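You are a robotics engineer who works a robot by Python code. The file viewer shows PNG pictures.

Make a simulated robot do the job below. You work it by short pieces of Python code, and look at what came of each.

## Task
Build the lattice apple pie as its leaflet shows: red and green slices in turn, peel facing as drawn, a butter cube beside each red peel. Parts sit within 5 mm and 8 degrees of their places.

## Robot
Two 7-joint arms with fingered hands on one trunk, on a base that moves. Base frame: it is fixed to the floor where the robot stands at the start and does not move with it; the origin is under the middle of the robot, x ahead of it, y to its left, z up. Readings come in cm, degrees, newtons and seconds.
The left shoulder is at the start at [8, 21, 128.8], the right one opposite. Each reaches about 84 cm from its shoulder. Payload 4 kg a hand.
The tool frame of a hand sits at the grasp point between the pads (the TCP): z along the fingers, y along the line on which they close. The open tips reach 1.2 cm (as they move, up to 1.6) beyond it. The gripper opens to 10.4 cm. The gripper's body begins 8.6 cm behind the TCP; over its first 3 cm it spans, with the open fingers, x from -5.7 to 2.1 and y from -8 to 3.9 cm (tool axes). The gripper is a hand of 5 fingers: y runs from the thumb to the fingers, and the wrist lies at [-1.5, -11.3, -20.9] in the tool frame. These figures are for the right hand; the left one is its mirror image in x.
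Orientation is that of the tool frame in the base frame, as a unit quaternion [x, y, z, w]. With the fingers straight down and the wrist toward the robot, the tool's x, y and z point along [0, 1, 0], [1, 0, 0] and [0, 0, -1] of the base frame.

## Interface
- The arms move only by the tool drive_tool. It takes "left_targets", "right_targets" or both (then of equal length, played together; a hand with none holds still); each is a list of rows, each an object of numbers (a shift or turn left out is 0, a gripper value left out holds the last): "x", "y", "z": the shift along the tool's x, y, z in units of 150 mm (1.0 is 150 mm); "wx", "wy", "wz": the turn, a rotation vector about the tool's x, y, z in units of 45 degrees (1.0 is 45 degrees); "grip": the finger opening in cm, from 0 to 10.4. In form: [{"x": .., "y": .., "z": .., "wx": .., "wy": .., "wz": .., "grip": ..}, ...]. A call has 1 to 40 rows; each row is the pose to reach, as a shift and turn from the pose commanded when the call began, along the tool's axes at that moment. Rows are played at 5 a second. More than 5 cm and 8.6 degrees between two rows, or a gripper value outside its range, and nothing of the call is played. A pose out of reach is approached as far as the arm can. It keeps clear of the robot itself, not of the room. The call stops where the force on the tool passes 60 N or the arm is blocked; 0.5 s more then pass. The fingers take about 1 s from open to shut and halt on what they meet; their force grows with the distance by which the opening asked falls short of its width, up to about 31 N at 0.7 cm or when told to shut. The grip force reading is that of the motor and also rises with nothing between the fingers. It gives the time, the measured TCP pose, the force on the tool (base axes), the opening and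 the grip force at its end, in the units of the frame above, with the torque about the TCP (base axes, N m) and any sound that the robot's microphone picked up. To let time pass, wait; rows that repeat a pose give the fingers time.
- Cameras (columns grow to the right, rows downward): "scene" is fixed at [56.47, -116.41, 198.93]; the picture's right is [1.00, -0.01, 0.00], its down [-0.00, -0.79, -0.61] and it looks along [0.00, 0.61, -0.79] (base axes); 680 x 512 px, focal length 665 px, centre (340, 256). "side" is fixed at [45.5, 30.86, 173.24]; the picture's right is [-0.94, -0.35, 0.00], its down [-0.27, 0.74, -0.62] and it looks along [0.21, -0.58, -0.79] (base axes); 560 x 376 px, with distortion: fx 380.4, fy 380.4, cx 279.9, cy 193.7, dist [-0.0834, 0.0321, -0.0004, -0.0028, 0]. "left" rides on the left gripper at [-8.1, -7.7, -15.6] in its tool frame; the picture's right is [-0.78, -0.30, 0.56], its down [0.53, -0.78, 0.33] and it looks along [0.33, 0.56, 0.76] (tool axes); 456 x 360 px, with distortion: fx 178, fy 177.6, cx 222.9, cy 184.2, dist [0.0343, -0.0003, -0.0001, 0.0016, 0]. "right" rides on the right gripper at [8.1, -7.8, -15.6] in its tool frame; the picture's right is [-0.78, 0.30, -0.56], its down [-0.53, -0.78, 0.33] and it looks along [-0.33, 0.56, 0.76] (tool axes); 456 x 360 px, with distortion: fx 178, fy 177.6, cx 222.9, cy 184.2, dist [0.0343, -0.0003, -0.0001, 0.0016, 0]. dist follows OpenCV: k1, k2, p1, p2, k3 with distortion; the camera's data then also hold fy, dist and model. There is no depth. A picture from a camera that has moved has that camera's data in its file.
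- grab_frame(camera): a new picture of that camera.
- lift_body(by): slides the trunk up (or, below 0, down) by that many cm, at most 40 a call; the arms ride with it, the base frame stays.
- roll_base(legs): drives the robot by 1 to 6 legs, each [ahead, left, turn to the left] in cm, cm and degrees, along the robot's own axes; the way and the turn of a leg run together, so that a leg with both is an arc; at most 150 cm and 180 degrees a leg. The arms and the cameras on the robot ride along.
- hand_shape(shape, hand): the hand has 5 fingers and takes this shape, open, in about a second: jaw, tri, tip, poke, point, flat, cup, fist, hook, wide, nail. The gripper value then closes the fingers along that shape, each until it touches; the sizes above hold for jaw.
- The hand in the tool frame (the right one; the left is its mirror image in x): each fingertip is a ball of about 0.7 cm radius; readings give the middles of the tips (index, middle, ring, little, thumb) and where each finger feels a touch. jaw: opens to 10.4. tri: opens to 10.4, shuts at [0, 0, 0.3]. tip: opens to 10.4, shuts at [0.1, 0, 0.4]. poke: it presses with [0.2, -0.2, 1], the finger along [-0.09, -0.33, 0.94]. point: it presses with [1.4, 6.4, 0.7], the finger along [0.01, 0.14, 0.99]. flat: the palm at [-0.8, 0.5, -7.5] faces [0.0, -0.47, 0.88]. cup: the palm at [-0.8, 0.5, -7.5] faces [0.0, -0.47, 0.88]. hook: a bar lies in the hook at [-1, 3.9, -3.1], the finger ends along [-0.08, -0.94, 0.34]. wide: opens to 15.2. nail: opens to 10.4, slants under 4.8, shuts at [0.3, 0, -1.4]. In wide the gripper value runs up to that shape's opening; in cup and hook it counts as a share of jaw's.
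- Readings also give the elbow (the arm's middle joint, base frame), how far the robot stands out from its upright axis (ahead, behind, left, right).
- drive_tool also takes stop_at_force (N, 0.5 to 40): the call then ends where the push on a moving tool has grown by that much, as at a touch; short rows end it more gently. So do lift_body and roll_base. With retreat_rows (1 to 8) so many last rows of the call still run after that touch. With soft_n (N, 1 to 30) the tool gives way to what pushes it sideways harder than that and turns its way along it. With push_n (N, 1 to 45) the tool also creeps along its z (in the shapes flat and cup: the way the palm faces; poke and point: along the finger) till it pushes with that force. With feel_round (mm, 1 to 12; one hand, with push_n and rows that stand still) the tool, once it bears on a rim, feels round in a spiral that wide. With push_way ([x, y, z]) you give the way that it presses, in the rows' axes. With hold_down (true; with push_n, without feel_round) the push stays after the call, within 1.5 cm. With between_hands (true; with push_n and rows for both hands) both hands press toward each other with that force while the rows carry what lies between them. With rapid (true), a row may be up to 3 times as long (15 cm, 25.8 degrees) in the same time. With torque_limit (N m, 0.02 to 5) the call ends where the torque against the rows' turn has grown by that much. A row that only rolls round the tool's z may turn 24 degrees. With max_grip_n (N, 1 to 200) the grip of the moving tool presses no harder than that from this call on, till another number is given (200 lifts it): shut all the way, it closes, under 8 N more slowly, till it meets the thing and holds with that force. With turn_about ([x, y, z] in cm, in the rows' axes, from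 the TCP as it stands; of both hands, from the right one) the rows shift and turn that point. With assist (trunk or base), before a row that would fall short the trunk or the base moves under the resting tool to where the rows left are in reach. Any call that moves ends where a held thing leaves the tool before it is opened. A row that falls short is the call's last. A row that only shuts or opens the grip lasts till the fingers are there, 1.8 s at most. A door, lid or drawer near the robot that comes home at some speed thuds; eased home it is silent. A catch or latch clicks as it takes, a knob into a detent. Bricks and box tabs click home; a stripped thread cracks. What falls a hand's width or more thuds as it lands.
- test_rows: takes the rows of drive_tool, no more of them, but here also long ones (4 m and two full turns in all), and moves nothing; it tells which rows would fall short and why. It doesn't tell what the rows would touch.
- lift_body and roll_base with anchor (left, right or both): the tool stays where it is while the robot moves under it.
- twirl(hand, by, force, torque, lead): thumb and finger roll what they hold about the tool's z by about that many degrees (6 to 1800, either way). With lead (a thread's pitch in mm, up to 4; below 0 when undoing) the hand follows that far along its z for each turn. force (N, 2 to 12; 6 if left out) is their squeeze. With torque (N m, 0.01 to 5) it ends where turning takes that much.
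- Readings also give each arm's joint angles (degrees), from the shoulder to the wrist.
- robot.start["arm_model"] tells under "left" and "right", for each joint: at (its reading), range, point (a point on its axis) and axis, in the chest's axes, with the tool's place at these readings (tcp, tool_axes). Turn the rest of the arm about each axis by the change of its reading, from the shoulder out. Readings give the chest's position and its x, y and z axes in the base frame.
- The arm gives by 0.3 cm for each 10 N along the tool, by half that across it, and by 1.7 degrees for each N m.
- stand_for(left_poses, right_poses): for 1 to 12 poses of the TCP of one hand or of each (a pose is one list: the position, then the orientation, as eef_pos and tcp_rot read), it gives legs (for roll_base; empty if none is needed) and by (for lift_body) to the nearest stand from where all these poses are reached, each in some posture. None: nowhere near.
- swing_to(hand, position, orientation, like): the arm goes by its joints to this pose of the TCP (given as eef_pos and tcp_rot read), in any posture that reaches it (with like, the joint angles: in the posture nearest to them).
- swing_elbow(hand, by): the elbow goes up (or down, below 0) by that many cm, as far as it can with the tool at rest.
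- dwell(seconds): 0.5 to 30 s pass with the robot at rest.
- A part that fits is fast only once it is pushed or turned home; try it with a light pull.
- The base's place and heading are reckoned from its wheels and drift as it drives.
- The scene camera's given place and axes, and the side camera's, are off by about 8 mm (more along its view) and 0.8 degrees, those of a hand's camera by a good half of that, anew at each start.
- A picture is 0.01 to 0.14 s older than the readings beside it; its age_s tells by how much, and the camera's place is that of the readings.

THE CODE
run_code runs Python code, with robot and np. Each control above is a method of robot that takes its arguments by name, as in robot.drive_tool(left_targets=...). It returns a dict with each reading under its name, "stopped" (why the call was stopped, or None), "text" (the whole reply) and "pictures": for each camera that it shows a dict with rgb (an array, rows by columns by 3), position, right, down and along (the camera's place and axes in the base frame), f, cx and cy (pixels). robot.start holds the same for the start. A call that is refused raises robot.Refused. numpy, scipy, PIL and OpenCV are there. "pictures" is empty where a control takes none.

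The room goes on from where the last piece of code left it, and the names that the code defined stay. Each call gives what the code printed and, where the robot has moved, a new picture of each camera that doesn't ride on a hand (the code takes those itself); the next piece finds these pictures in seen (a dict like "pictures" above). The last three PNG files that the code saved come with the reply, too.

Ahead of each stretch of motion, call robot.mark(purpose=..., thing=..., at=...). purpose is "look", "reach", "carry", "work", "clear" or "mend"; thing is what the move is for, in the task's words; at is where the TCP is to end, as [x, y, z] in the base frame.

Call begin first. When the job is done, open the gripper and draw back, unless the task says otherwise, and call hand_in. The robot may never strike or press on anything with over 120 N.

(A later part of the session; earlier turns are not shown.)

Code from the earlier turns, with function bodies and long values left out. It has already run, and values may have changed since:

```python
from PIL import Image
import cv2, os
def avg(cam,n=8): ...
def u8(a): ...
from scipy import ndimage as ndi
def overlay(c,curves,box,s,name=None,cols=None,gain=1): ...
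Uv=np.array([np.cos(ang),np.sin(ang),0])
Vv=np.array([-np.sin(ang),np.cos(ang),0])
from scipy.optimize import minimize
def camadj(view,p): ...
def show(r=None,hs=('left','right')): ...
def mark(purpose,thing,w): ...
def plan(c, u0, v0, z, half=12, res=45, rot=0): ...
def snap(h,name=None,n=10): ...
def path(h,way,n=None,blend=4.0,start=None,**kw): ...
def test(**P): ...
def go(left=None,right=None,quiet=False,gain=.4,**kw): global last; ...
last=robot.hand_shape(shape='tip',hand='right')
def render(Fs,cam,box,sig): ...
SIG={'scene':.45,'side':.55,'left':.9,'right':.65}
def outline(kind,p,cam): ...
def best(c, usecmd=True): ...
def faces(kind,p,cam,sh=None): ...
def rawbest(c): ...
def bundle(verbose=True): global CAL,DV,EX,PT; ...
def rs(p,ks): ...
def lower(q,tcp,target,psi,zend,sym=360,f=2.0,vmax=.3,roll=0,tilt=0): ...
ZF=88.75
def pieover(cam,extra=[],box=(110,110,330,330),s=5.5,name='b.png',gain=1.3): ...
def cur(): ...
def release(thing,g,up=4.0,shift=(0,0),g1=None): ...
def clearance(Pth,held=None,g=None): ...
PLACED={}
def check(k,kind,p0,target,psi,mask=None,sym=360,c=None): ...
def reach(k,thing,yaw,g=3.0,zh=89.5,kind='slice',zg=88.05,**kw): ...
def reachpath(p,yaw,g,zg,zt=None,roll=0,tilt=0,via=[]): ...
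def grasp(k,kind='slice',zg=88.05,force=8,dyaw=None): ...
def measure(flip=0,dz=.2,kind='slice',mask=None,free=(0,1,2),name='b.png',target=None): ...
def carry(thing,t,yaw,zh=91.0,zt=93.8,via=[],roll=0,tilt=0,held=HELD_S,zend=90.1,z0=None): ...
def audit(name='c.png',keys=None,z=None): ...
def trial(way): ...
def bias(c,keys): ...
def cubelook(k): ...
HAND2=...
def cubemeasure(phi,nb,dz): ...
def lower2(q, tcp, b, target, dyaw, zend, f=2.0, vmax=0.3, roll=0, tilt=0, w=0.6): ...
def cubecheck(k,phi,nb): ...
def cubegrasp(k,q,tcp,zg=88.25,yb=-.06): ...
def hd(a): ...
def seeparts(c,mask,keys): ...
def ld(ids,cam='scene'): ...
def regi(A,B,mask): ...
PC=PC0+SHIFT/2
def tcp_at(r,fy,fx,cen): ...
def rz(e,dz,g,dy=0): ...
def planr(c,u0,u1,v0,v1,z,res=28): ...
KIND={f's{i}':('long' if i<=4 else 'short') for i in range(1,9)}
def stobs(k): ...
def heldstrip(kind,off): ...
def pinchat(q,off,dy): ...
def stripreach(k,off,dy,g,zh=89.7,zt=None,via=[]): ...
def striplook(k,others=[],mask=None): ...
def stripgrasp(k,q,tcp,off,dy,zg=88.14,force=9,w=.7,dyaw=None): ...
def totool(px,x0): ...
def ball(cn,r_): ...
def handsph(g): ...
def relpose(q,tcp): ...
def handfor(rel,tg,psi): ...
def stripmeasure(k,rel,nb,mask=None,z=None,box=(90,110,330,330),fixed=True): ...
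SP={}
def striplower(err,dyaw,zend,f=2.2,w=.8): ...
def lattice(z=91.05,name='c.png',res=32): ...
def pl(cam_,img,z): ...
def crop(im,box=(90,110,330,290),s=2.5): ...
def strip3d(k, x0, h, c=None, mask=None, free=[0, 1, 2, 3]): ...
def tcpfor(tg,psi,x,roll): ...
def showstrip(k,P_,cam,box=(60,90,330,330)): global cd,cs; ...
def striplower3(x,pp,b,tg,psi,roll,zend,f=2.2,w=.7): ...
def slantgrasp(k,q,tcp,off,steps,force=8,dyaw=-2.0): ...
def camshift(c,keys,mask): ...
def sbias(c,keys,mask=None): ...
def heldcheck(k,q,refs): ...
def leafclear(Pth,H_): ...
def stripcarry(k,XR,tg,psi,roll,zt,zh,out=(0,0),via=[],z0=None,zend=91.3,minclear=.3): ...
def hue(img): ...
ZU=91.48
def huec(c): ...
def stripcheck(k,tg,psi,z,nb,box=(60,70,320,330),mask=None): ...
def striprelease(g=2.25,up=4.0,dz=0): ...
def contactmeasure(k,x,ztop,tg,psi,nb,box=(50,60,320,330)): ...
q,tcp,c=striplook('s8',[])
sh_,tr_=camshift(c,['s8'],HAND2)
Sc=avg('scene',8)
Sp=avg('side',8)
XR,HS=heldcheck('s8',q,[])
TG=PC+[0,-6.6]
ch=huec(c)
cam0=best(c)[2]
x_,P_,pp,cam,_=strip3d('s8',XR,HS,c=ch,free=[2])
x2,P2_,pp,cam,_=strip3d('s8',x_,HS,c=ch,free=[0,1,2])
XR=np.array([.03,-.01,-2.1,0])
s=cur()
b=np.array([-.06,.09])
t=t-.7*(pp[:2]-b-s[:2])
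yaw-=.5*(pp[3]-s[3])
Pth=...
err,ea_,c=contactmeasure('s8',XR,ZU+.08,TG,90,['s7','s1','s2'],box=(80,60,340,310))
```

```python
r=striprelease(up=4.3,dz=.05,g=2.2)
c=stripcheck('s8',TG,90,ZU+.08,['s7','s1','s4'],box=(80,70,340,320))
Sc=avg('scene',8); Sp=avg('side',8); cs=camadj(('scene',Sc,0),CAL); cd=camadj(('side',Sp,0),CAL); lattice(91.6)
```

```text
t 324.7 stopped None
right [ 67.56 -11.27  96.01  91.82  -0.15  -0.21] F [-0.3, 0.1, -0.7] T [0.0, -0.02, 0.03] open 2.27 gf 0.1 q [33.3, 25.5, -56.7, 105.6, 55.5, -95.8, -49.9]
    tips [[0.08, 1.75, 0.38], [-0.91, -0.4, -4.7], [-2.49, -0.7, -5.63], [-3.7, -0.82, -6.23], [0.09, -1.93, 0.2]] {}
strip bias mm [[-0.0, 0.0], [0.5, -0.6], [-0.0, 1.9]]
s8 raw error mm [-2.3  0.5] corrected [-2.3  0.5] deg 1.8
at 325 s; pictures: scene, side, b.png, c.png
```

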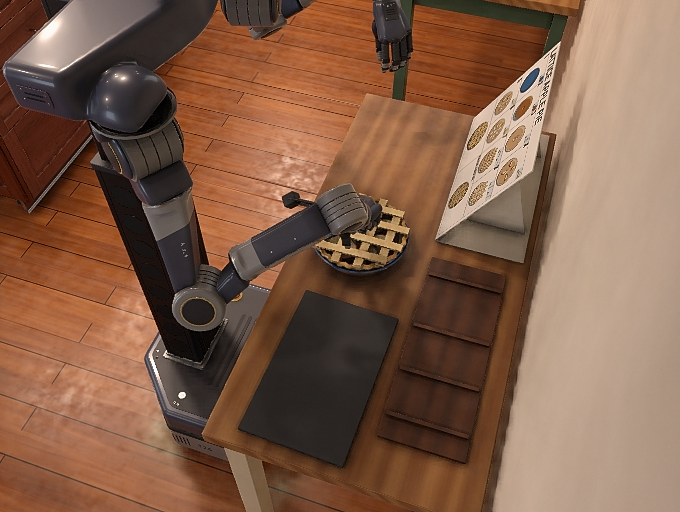

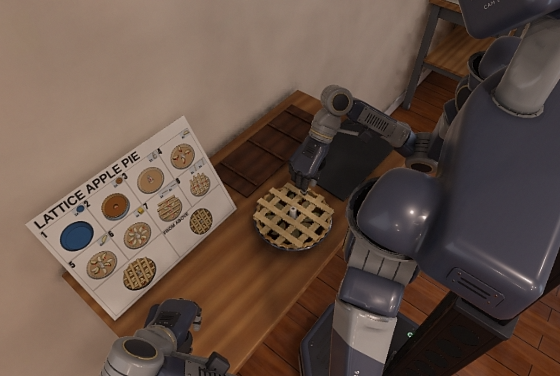

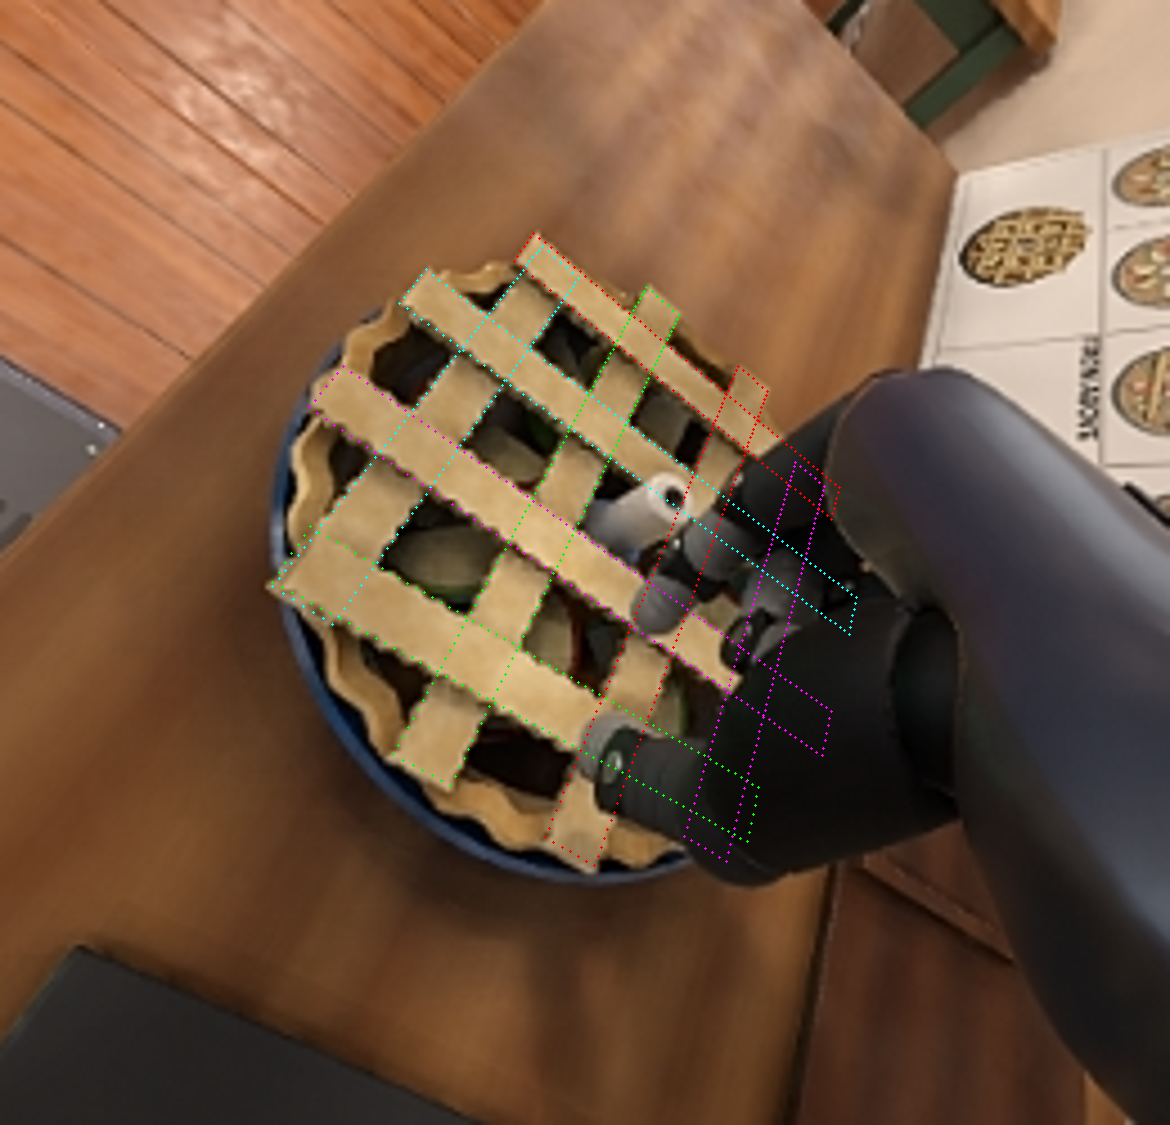

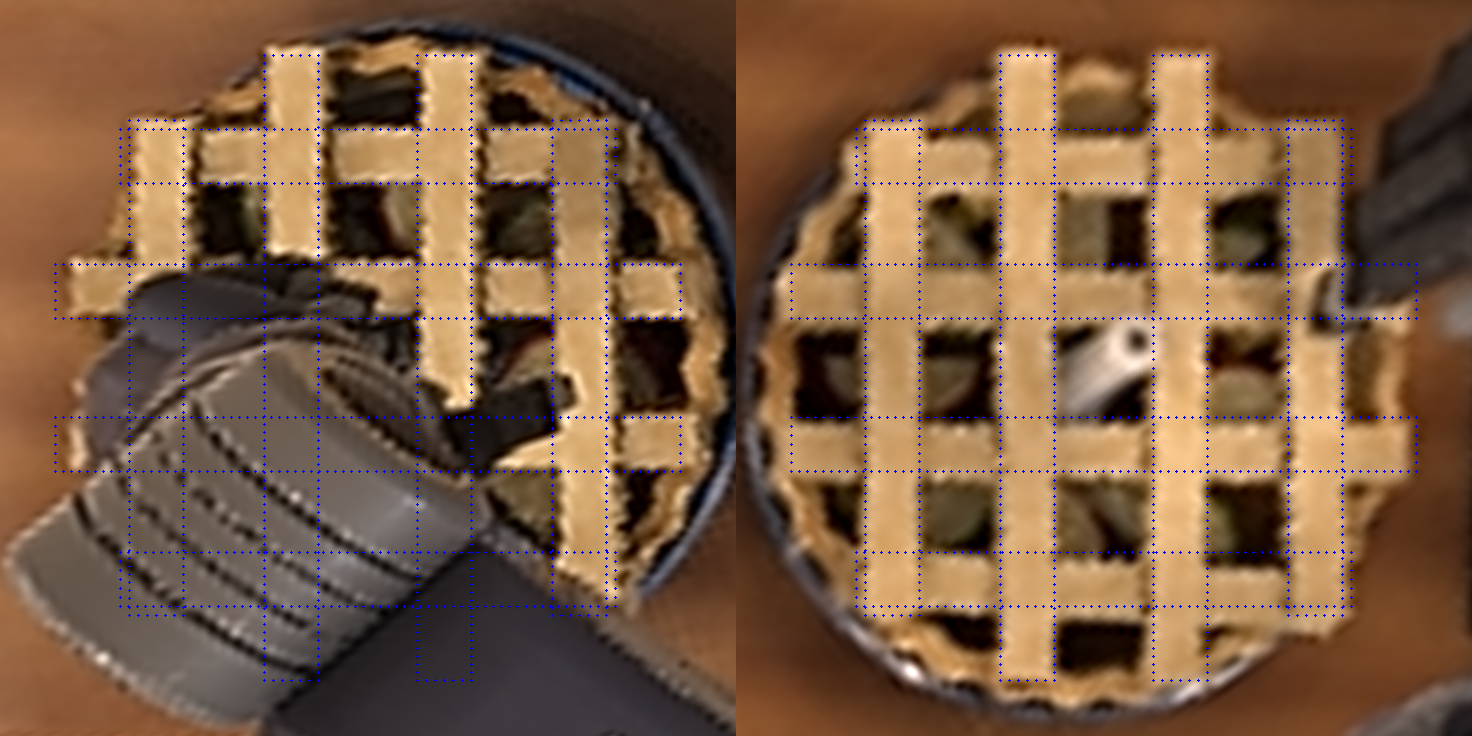

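```python
s=cur(); end=[62,-38,105,40,0,0,10.4]
Pth=path('right',[[s[0]-.5,s[1]-3,101,86,0,0,4.5],end],blend=4); print(len(Pth),clearance(Pth)); tr=test(right=Pth); assert 'every row' in tr['text']
mark('clear','pie',end[:3]); r=go(right=Pth)
Sc=avg('scene',14); Sp=avg('side',14); cs=camadj(('scene',Sc,0),CAL); cd=camadj(('side',Sp,0),CAL)
lattice(91.1,'a.png'); lattice(91.6,'b.png')
# joint fit of all strips in the two fixed cameras, drawn as one lattice
def latcost(Q,cam_,ck,box,img):
    Fs=[]
    for k in('s6','s3','s1','s7','s2','s4','s5','s8'): Fs+=[(0 if kk==0 else 1,X) for kk,X in faces(KIND[k],Q[k],cam_)]
    A=render(Fs,cam_,box,SIG[ck]); return A
Q={k:SP[k][1].copy() for k in SP}
for k in Q: Q[k][3]=91.12 if abs(Q[k][2])<45 else 91.6
data=[]
for cam_,ck,box in((cs,'scene',np.array([305,185,418,283])),(cd,'side',np.array([245,175,342,258]))):
    img=cam_['rgbf'][box[1]:box[3],box[0]:box[2]]; A=latcost(Q,cam_,ck,box,img); top=A[...,0]>.97
    mu=np.median(img[top],0); gr=img[...,1]/img[...,0]; f=np.clip(img[...,1]/mu[1],0,1.0)*np.clip((gr-(mu[1]/mu[0]-.12))/.08,0,1)
    data.append((cam_,ck,box,f,ndi.binary_dilation(A.sum(-1)>.3,iterations=2)))
def tot(Q):
    t=0
    for cam_,ck,box,f,m in data:
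        A=latcost(Q,cam_,ck,box,None)[m]; B=np.c_[A,np.ones(len(A))]; co=np.linalg.lstsq(B,f[m],rcond=None)[0]; e=B@co-f[m]; t+=np.sum(np.sqrt(e*e+.01))
    return t
for k in Q:
    def g_(x): Q2=dict(Q); Q2[k]=Q[k]+np.r_[x*[.1,.1,.7],0]; return tot(Q2)
    x=minimize(g_,np.zeros(3),method='Nelder-Mead',options=dict(initial_simplex=np.vstack([np.zeros(3),np.eye(3)]),xatol=.1,fatol=1e9,maxfev=70)).x
    Q[k]=Q[k]+np.r_[x*[.1,.1,.7],0]; tg=SP[k][2]; print(k,'fixed cameras mm/deg',np.r_[(Q[k][:2]-tg[:2])*10,Q[k][2]-tg[2]].round(1),'hand',np.r_[(SP[k][1][:2]-tg[:2])*10,SP[k][1][2]-tg[2]].round(1))
Image.fromarray(np.hstack([cv2.resize(u8(Sc['rgbf'][180:290,300:420]*1.2),None,fx=6,fy=6,interpolation=cv2.INTER_CUBIC),cv2.resize(u8(Sp['rgbf'][170:262,242:342]*1.5),(717,660),interpolation=cv2.INTER_CUBIC)])).save('c.png')
show(last,['left','right'])
```

```text
10 [4.57 5.55]
every row is in reach
t 327.2 stopped None
right [ 62.07 -38.13 104.81  40.26  -0.09   0.06] F [0.7, 0.7, -0.2] T [0.01, 0.01, 0.0] open 9.23 gf 0.0 q [98.7, 31.7, -57.9, 126.5, 71.7, -109.6, -35.4]
    tips [[-0.04, 5.85, 0.2], [-0.91, -0.4, -4.7], [-2.49, -0.7, -5.63], [-3.7, -0.82, -6.23], [0.0, -5.96, 0.2]] {}
code157:16: RuntimeWarning: divide by zero encountered in divide
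  mu=np.median(img[top],0); gr=img[...,1]/img[...,0]; f=np.clip(img[...,1]/mu[1],0,1.0)*np.clip((gr-(mu[1]/mu[0]-.12))/.08,0,1)
code157:16: RuntimeWarning: invalid value encountered in divide
  mu=np.median(img[top],0); gr=img[...,1]/img[...,0]; f=np.clip(img[...,1]/mu[1],0,1.0)*np.clip((gr-(mu[1]/mu[0]-.12))/.08,0,1)
s6 fixed cameras mm/deg [-0.4 -0.3  0.8] hand [-0.4 -0.6 -0.3]
s7 fixed cameras mm/deg [-1.4  2.1 -2.8] hand [-0.8  1.2 -2.4]
s3 fixed cameras mm/deg [-0.1 -1.1 -0.5] hand [ 0.3  0.6 -0.8]
s1 fixed cameras mm/deg [-0.4 -0.6  0. ] hand [ 0.5  1.  -0.2]
s2 fixed cameras mm/deg [ 0.7 -0.  -0.5] hand [ 0.2  0.8 -0.3]
s4 fixed cameras mm/deg [ 2.2 -1.2  0.2] hand [1.2 1.  0.6]
s5 fixed cameras mm/deg [ 0.6 -1.1 -0.3] hand [ 0.3  1.1 -0.1]
s8 fixed cameras mm/deg [ 0.2 -1.6  0.9] hand [-2.3  0.5  1.8]
t 327.2 stopped None
left [ 60.05  36.15 102.86 -54.95   0.06   0.36] F [-0.5, -0.8, 0.7] T [0.03, 0.02, -0.02] open 2.84 gf 0.2 q [106.8, 53.1, -63.0, 96.2, 90.3, -105.9, -69.6]
    tips [[-0.59, 2.11, 0.49], [1.17, 2.12, 0.39], [2.8, 2.21, 0.02], [4.18, 2.42, -1.26], [-0.03, -2.16, 0.28]] {}
right [ 62.07 -38.13 104.81  40.26  -0.09   0.06] F [0.7, 0.7, -0.2] T [0.01, 0.01, 0.0] open 9.23 gf 0.0 q [98.7, 31.7, -57.9, 126.5, 71.7, -109.6, -35.4]
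    tips [[-0.04, 5.85, 0.2], [-0.91, -0.4, -4.7], [-2.49, -0.7, -5.63], [-3.7, -0.82, -6.23], [0.0, -5.96, 0.2]] {}
at 334 s; pictures: scene, side, a.png, b.png, c.png
```

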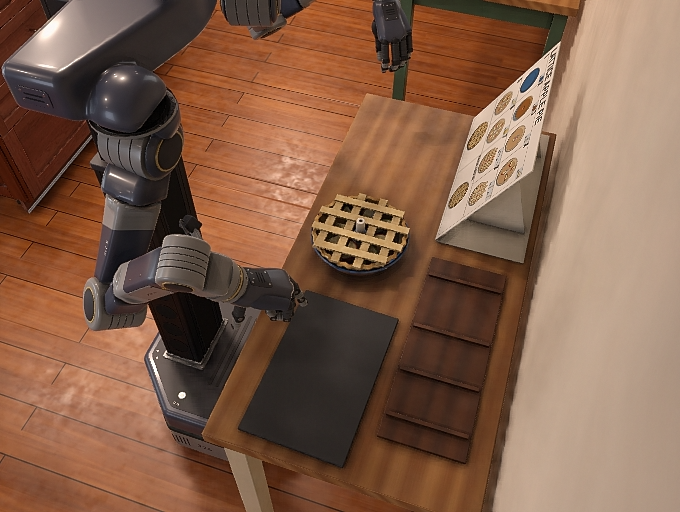

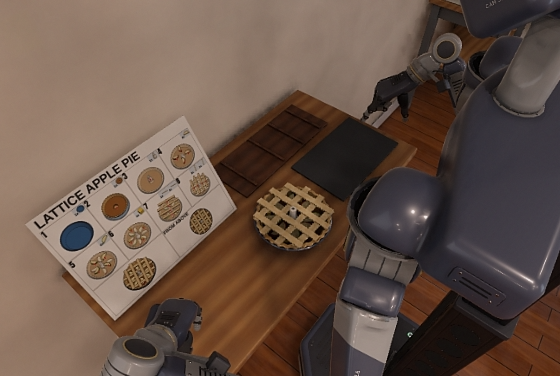

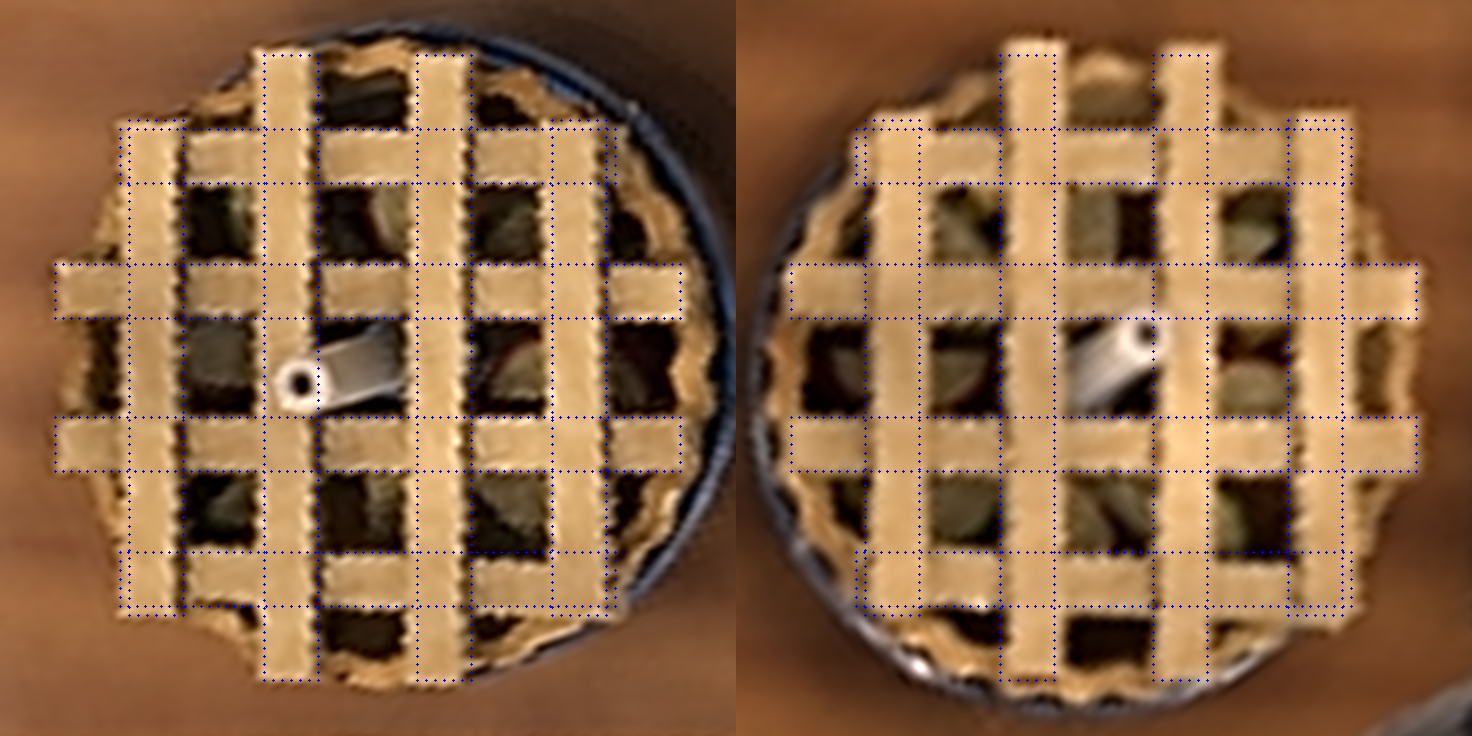

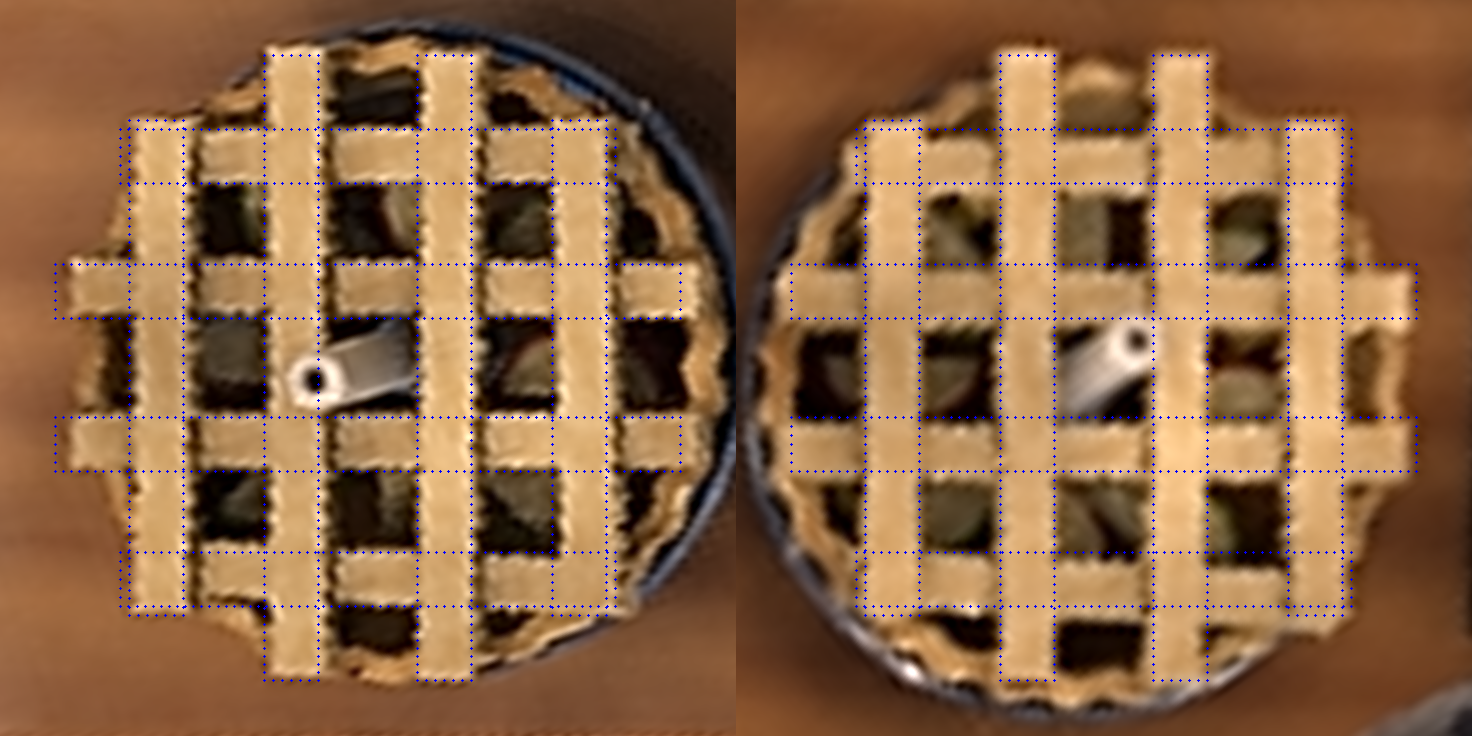

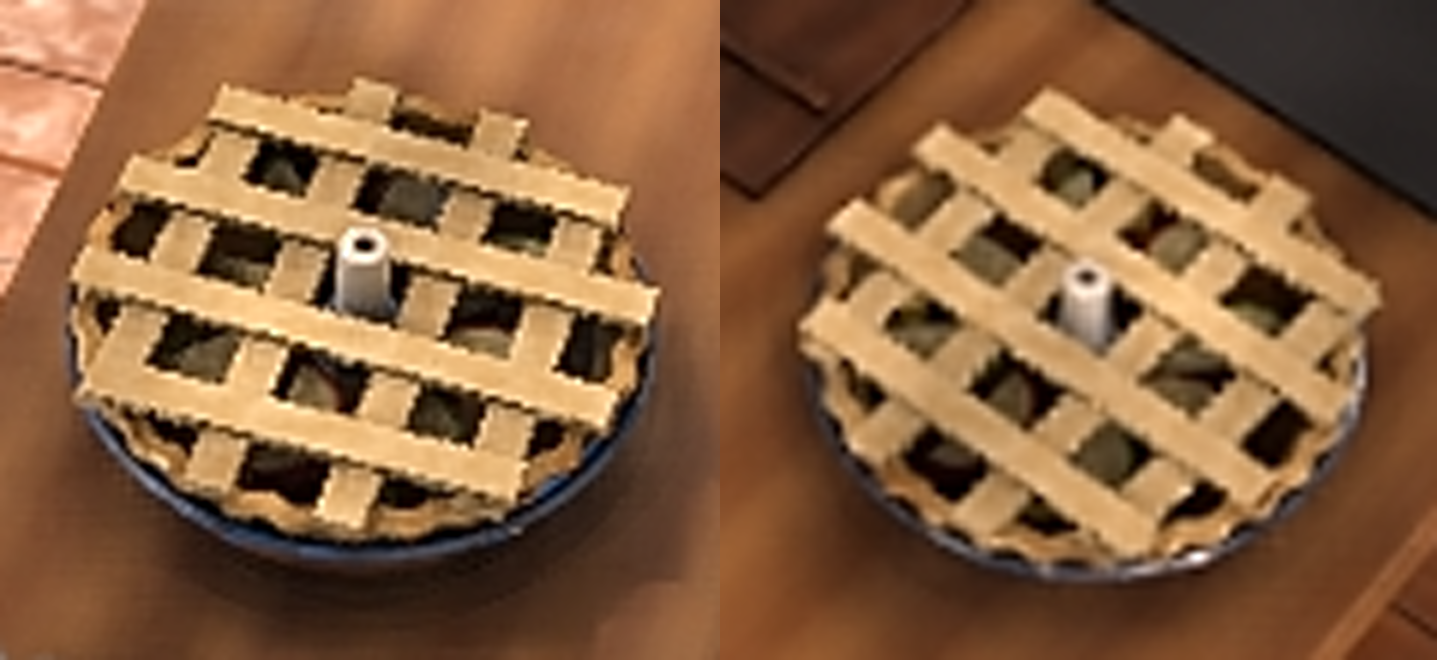

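```python
cam=best(c)[2]
overlay(cam,[outline(PLACED[k][0],PLACED[k][1],cam) for k in PLACED],(135,115,265,270),7.5,'a.png',gain=1.9,cols=[(0,255,255)]*20)
S2=avg('scene',10); P2=avg('side',10)
for nm,a_,b_,box in(('scene',Sc['stack'][:3],S2,(305,185,418,283)),('side',Sp['stack'][:3],P2,(245,175,342,258))):
    A=np.mean(a_,0)[box[1]:box[3],box[0]:box[2]]; B=b_['rgbf'][box[1]:box[3],box[0]:box[2]]; D=np.abs(ndi.gaussian_filter(A-B,(1,1,0))); print(nm,'max change',D.max().round(1),'shift px',regi(A,B,np.ones(A.shape[:2])))
cs2=camadj(('scene',S2,0),CAL); cd2=camadj(('side',P2,0),CAL); ims=[]
for cam_,g_ in((cs2,1.9),(cd2,2.4)):
    im=u8(plan(cam_,*PC,ZF+1.12,11.5,32)*g_)
    for k,(kind,q_,tg) in PLACED.items():
        X=outline(kind,q_,cam_); P_=np.stack([11.5-(X@Vv-PC[1]),11.5-(X@Uv-PC[0])],1)*32
        for p_ in P_: cv2.circle(im,(int(p_[0]),int(p_[1])),1,(0,0,255),-1)
    ims.append(im)
Image.fromarray(np.hstack(ims)).save('b.png')
S0_=robot.start['pictures']['scene']['rgb']; Image.fromarray(np.hstack([S0_,S2['rgb']])).save('c.png')
```

```text
scene max change 3.1 shift px (0.9999563157297102, array([ 0., -0.], dtype=float32))
side max change 0.9 shift px (0.9999218389580267, array([0., 0.], dtype=float32))
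at 340 s; pictures: a.png, b.png, c.png
```

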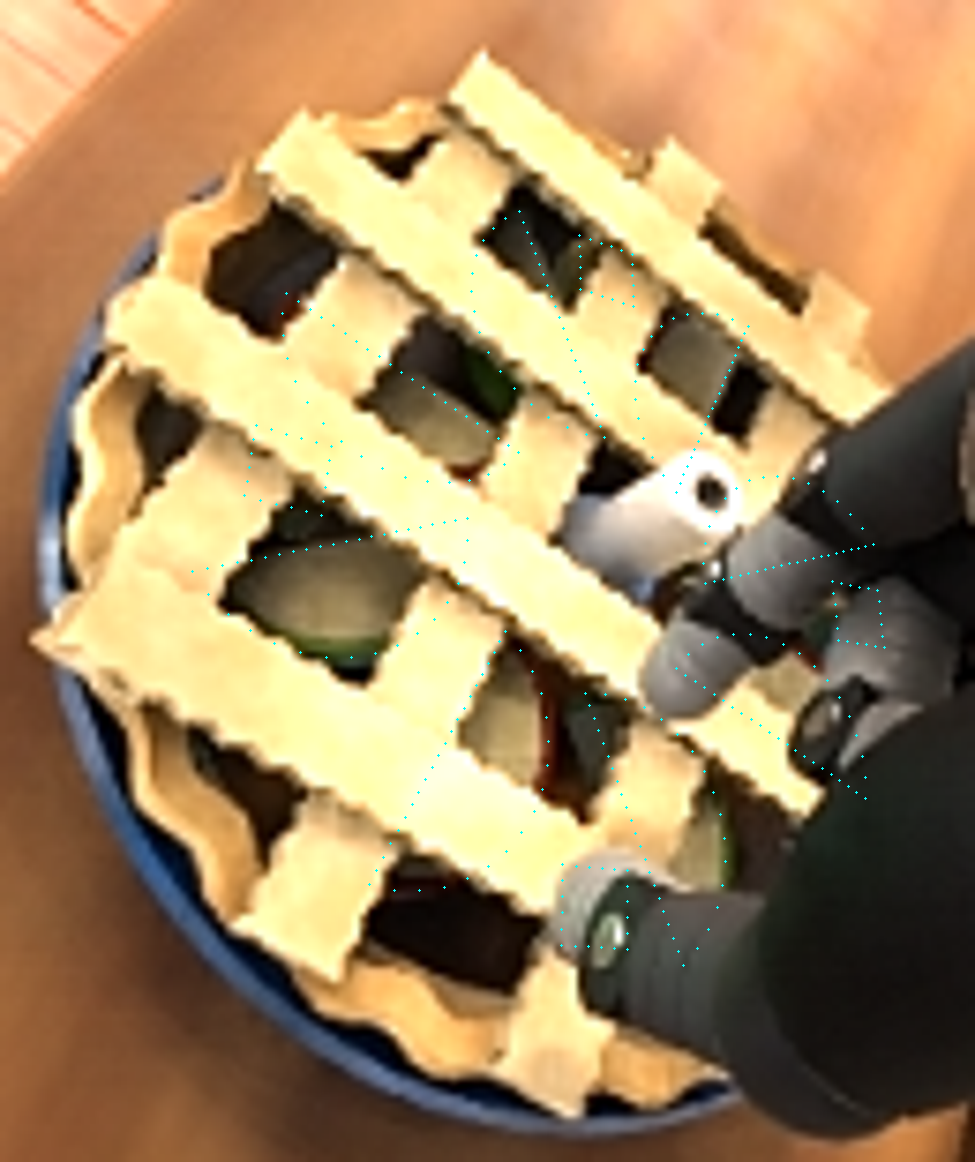

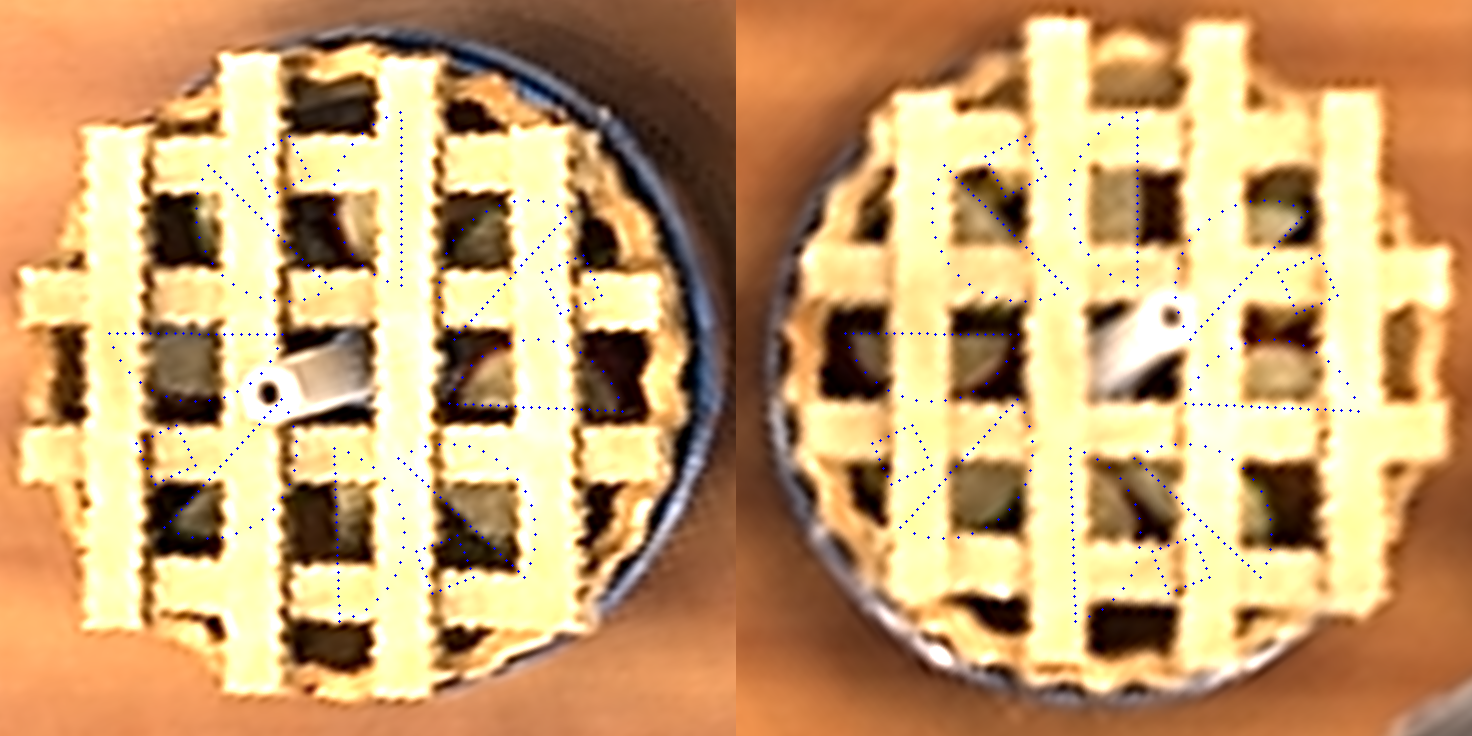

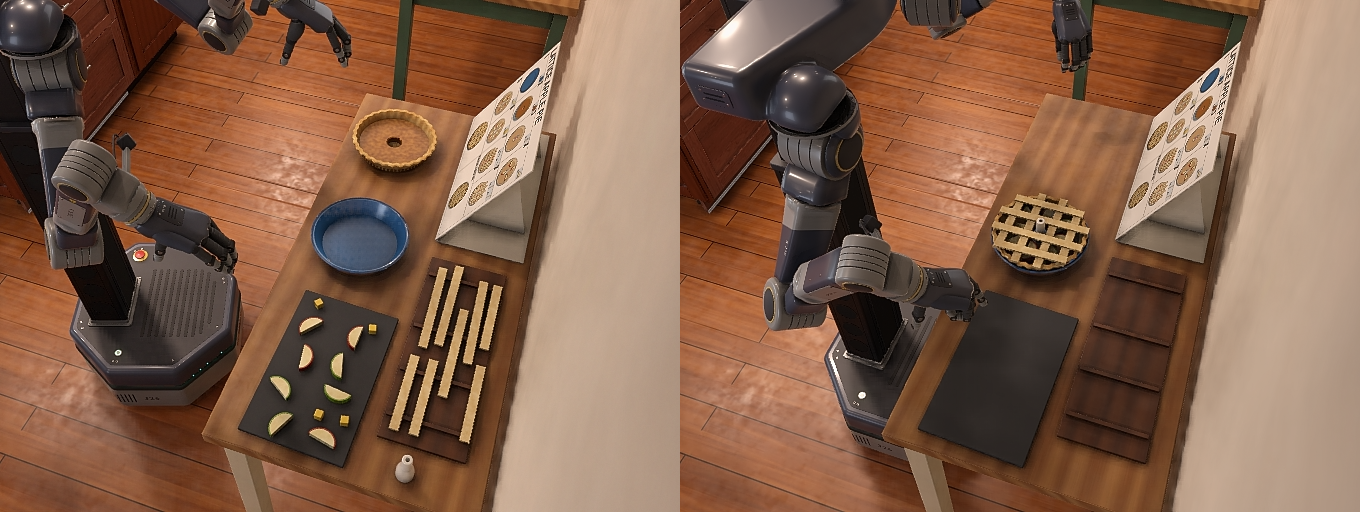

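```python
for cam_ in('scene','side','right'):
    a_=avg(cam_,3); b_=avg(cam_,3); D=np.abs(ndi.gaussian_filter(a_['rgbf']-b_['rgbf'],(1,1,0))).max(-1); iy,ix=np.unravel_index(D.argmax(),D.shape); print(cam_,D.max().round(1),(ix,iy),np.percentile(D,99.9).round(1),a_['position'],b_['position'])
D=np.abs(ndi.gaussian_filter(np.mean(Sc['stack'][2:5],0)-avg('scene',4)['rgbf'],(1,1,0))).max(-1); Image.fromarray(u8(D*15)).save('a.png')
Image.fromarray(cv2.resize(b_['rgb'],None,fx=2,fy=2)).save('b.png')
```

```text
scene 6.7 (np.int64(253), np.int64(276)) 1.1 [  56.47 -116.41  198.93] [  56.47 -116.41  198.93]
side 1.9 (np.int64(102), np.int64(373)) 0.9 [ 45.5   30.86 173.24] [ 45.5   30.86 173.24]
right 7.4 (np.int64(86), np.int64(30)) 5.6 [ 36.45 -50.99 120.42] [ 36.45 -50.99 120.42]
at 347 s; pictures: a.png, b.png
```

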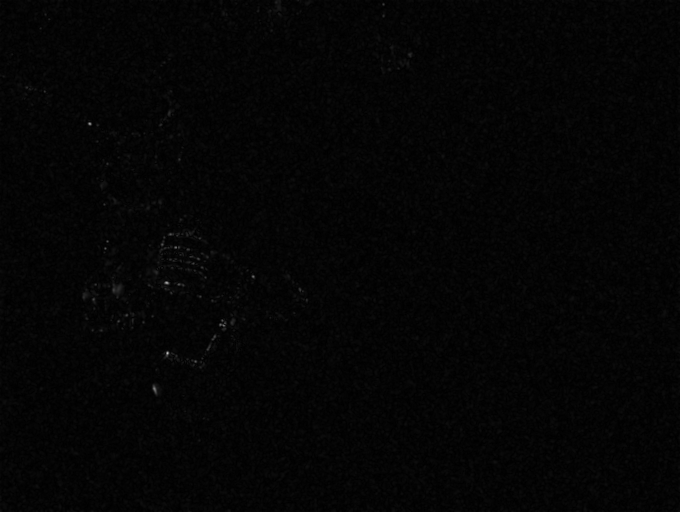

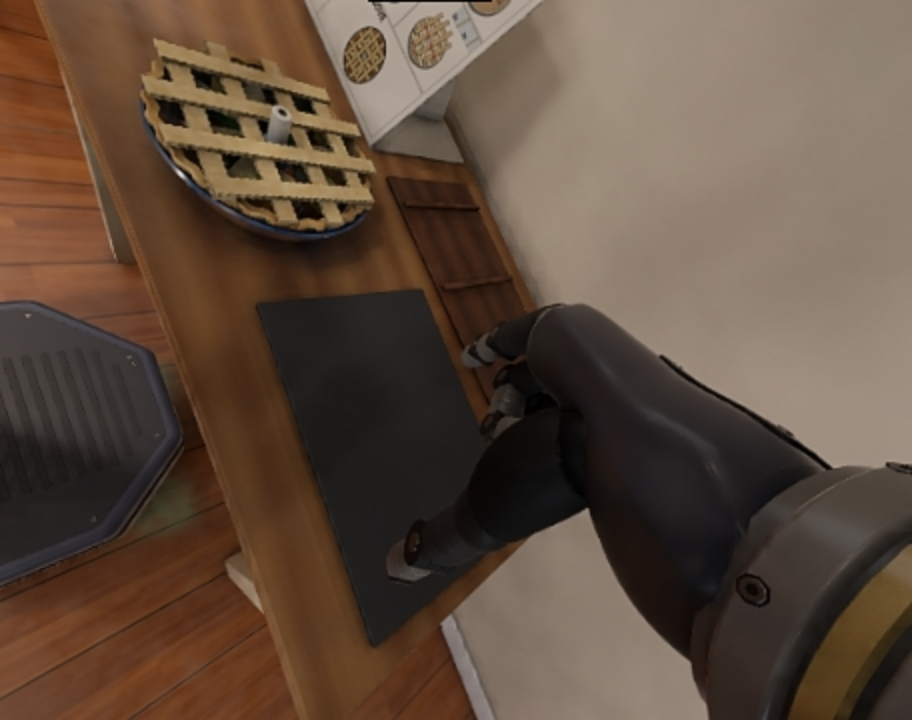

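```python
mark('clear','pie',[62,-38,105])
r=robot.drive_tool(left_targets=[{'grip':8.0}],right_targets=[{'grip':8.0}]); last=r; show(r,['left','right'])
S3=avg('scene',4); box=(305,185,418,283)
A=S2['rgbf'][box[1]:box[3],box[0]:box[2]]; B=S3['rgbf'][box[1]:box[3],box[0]:box[2]]; print(regi(A,B,np.ones(A.shape[:2])))
```

```text
t 348.9 stopped None
left [ 60.06  36.16 102.86 -54.95   0.06   0.36] F [-0.2, 0.5, 0.1] T [0.01, -0.04, 0.02] open 7.87 gf 0.1 q [106.8, 53.1, -63.0, 96.2, 90.3, -105.9, -69.6]
    tips [[-0.54, 4.67, 0.38], [1.08, 4.75, 0.38], [2.76, 4.71, 0.25], [4.17, 4.73, -1.44], [0.02, -4.87, 0.29]] {}
right [ 61.96 -38.01 104.84  40.26  -0.03   0.16] F [-0.3, -0.2, 0.3] T [-0.02, 0.0, 0.0] open 7.77 gf 0.1 q [98.5, 32.0, -57.7, 126.5, 71.9, -109.6, -35.2]
    tips [[-0.02, 4.66, 0.38], [-0.91, -0.4, -4.7], [-2.47, -0.68, -5.45], [-3.55, -0.85, -6.25], [0.02, -4.81, 0.35]] {}
(0.9997075643975104, array([ 0., -0.], dtype=float32))
at 349 s; pictures: scene, side
```

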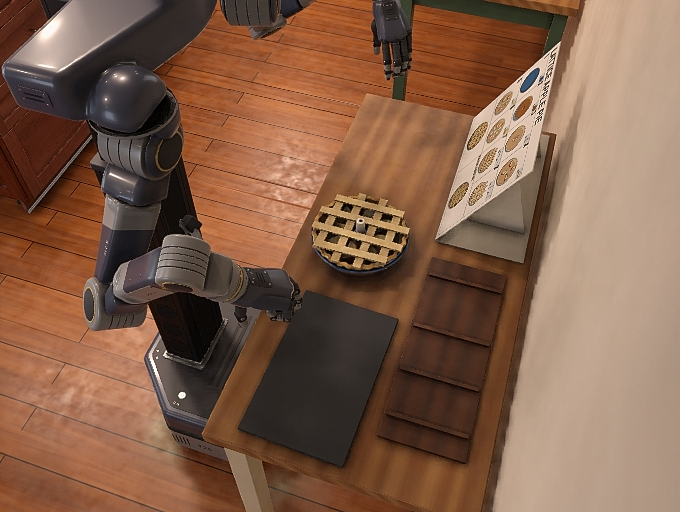

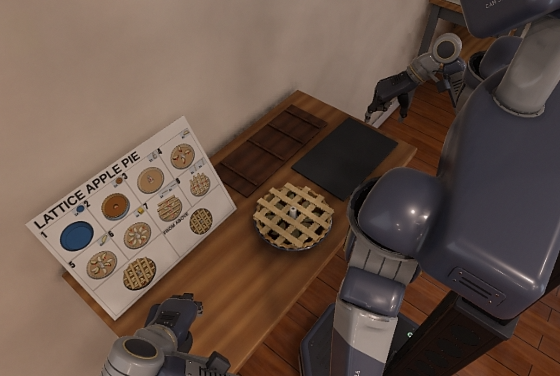

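Request:
hand_in()

```text
Handed in.
```

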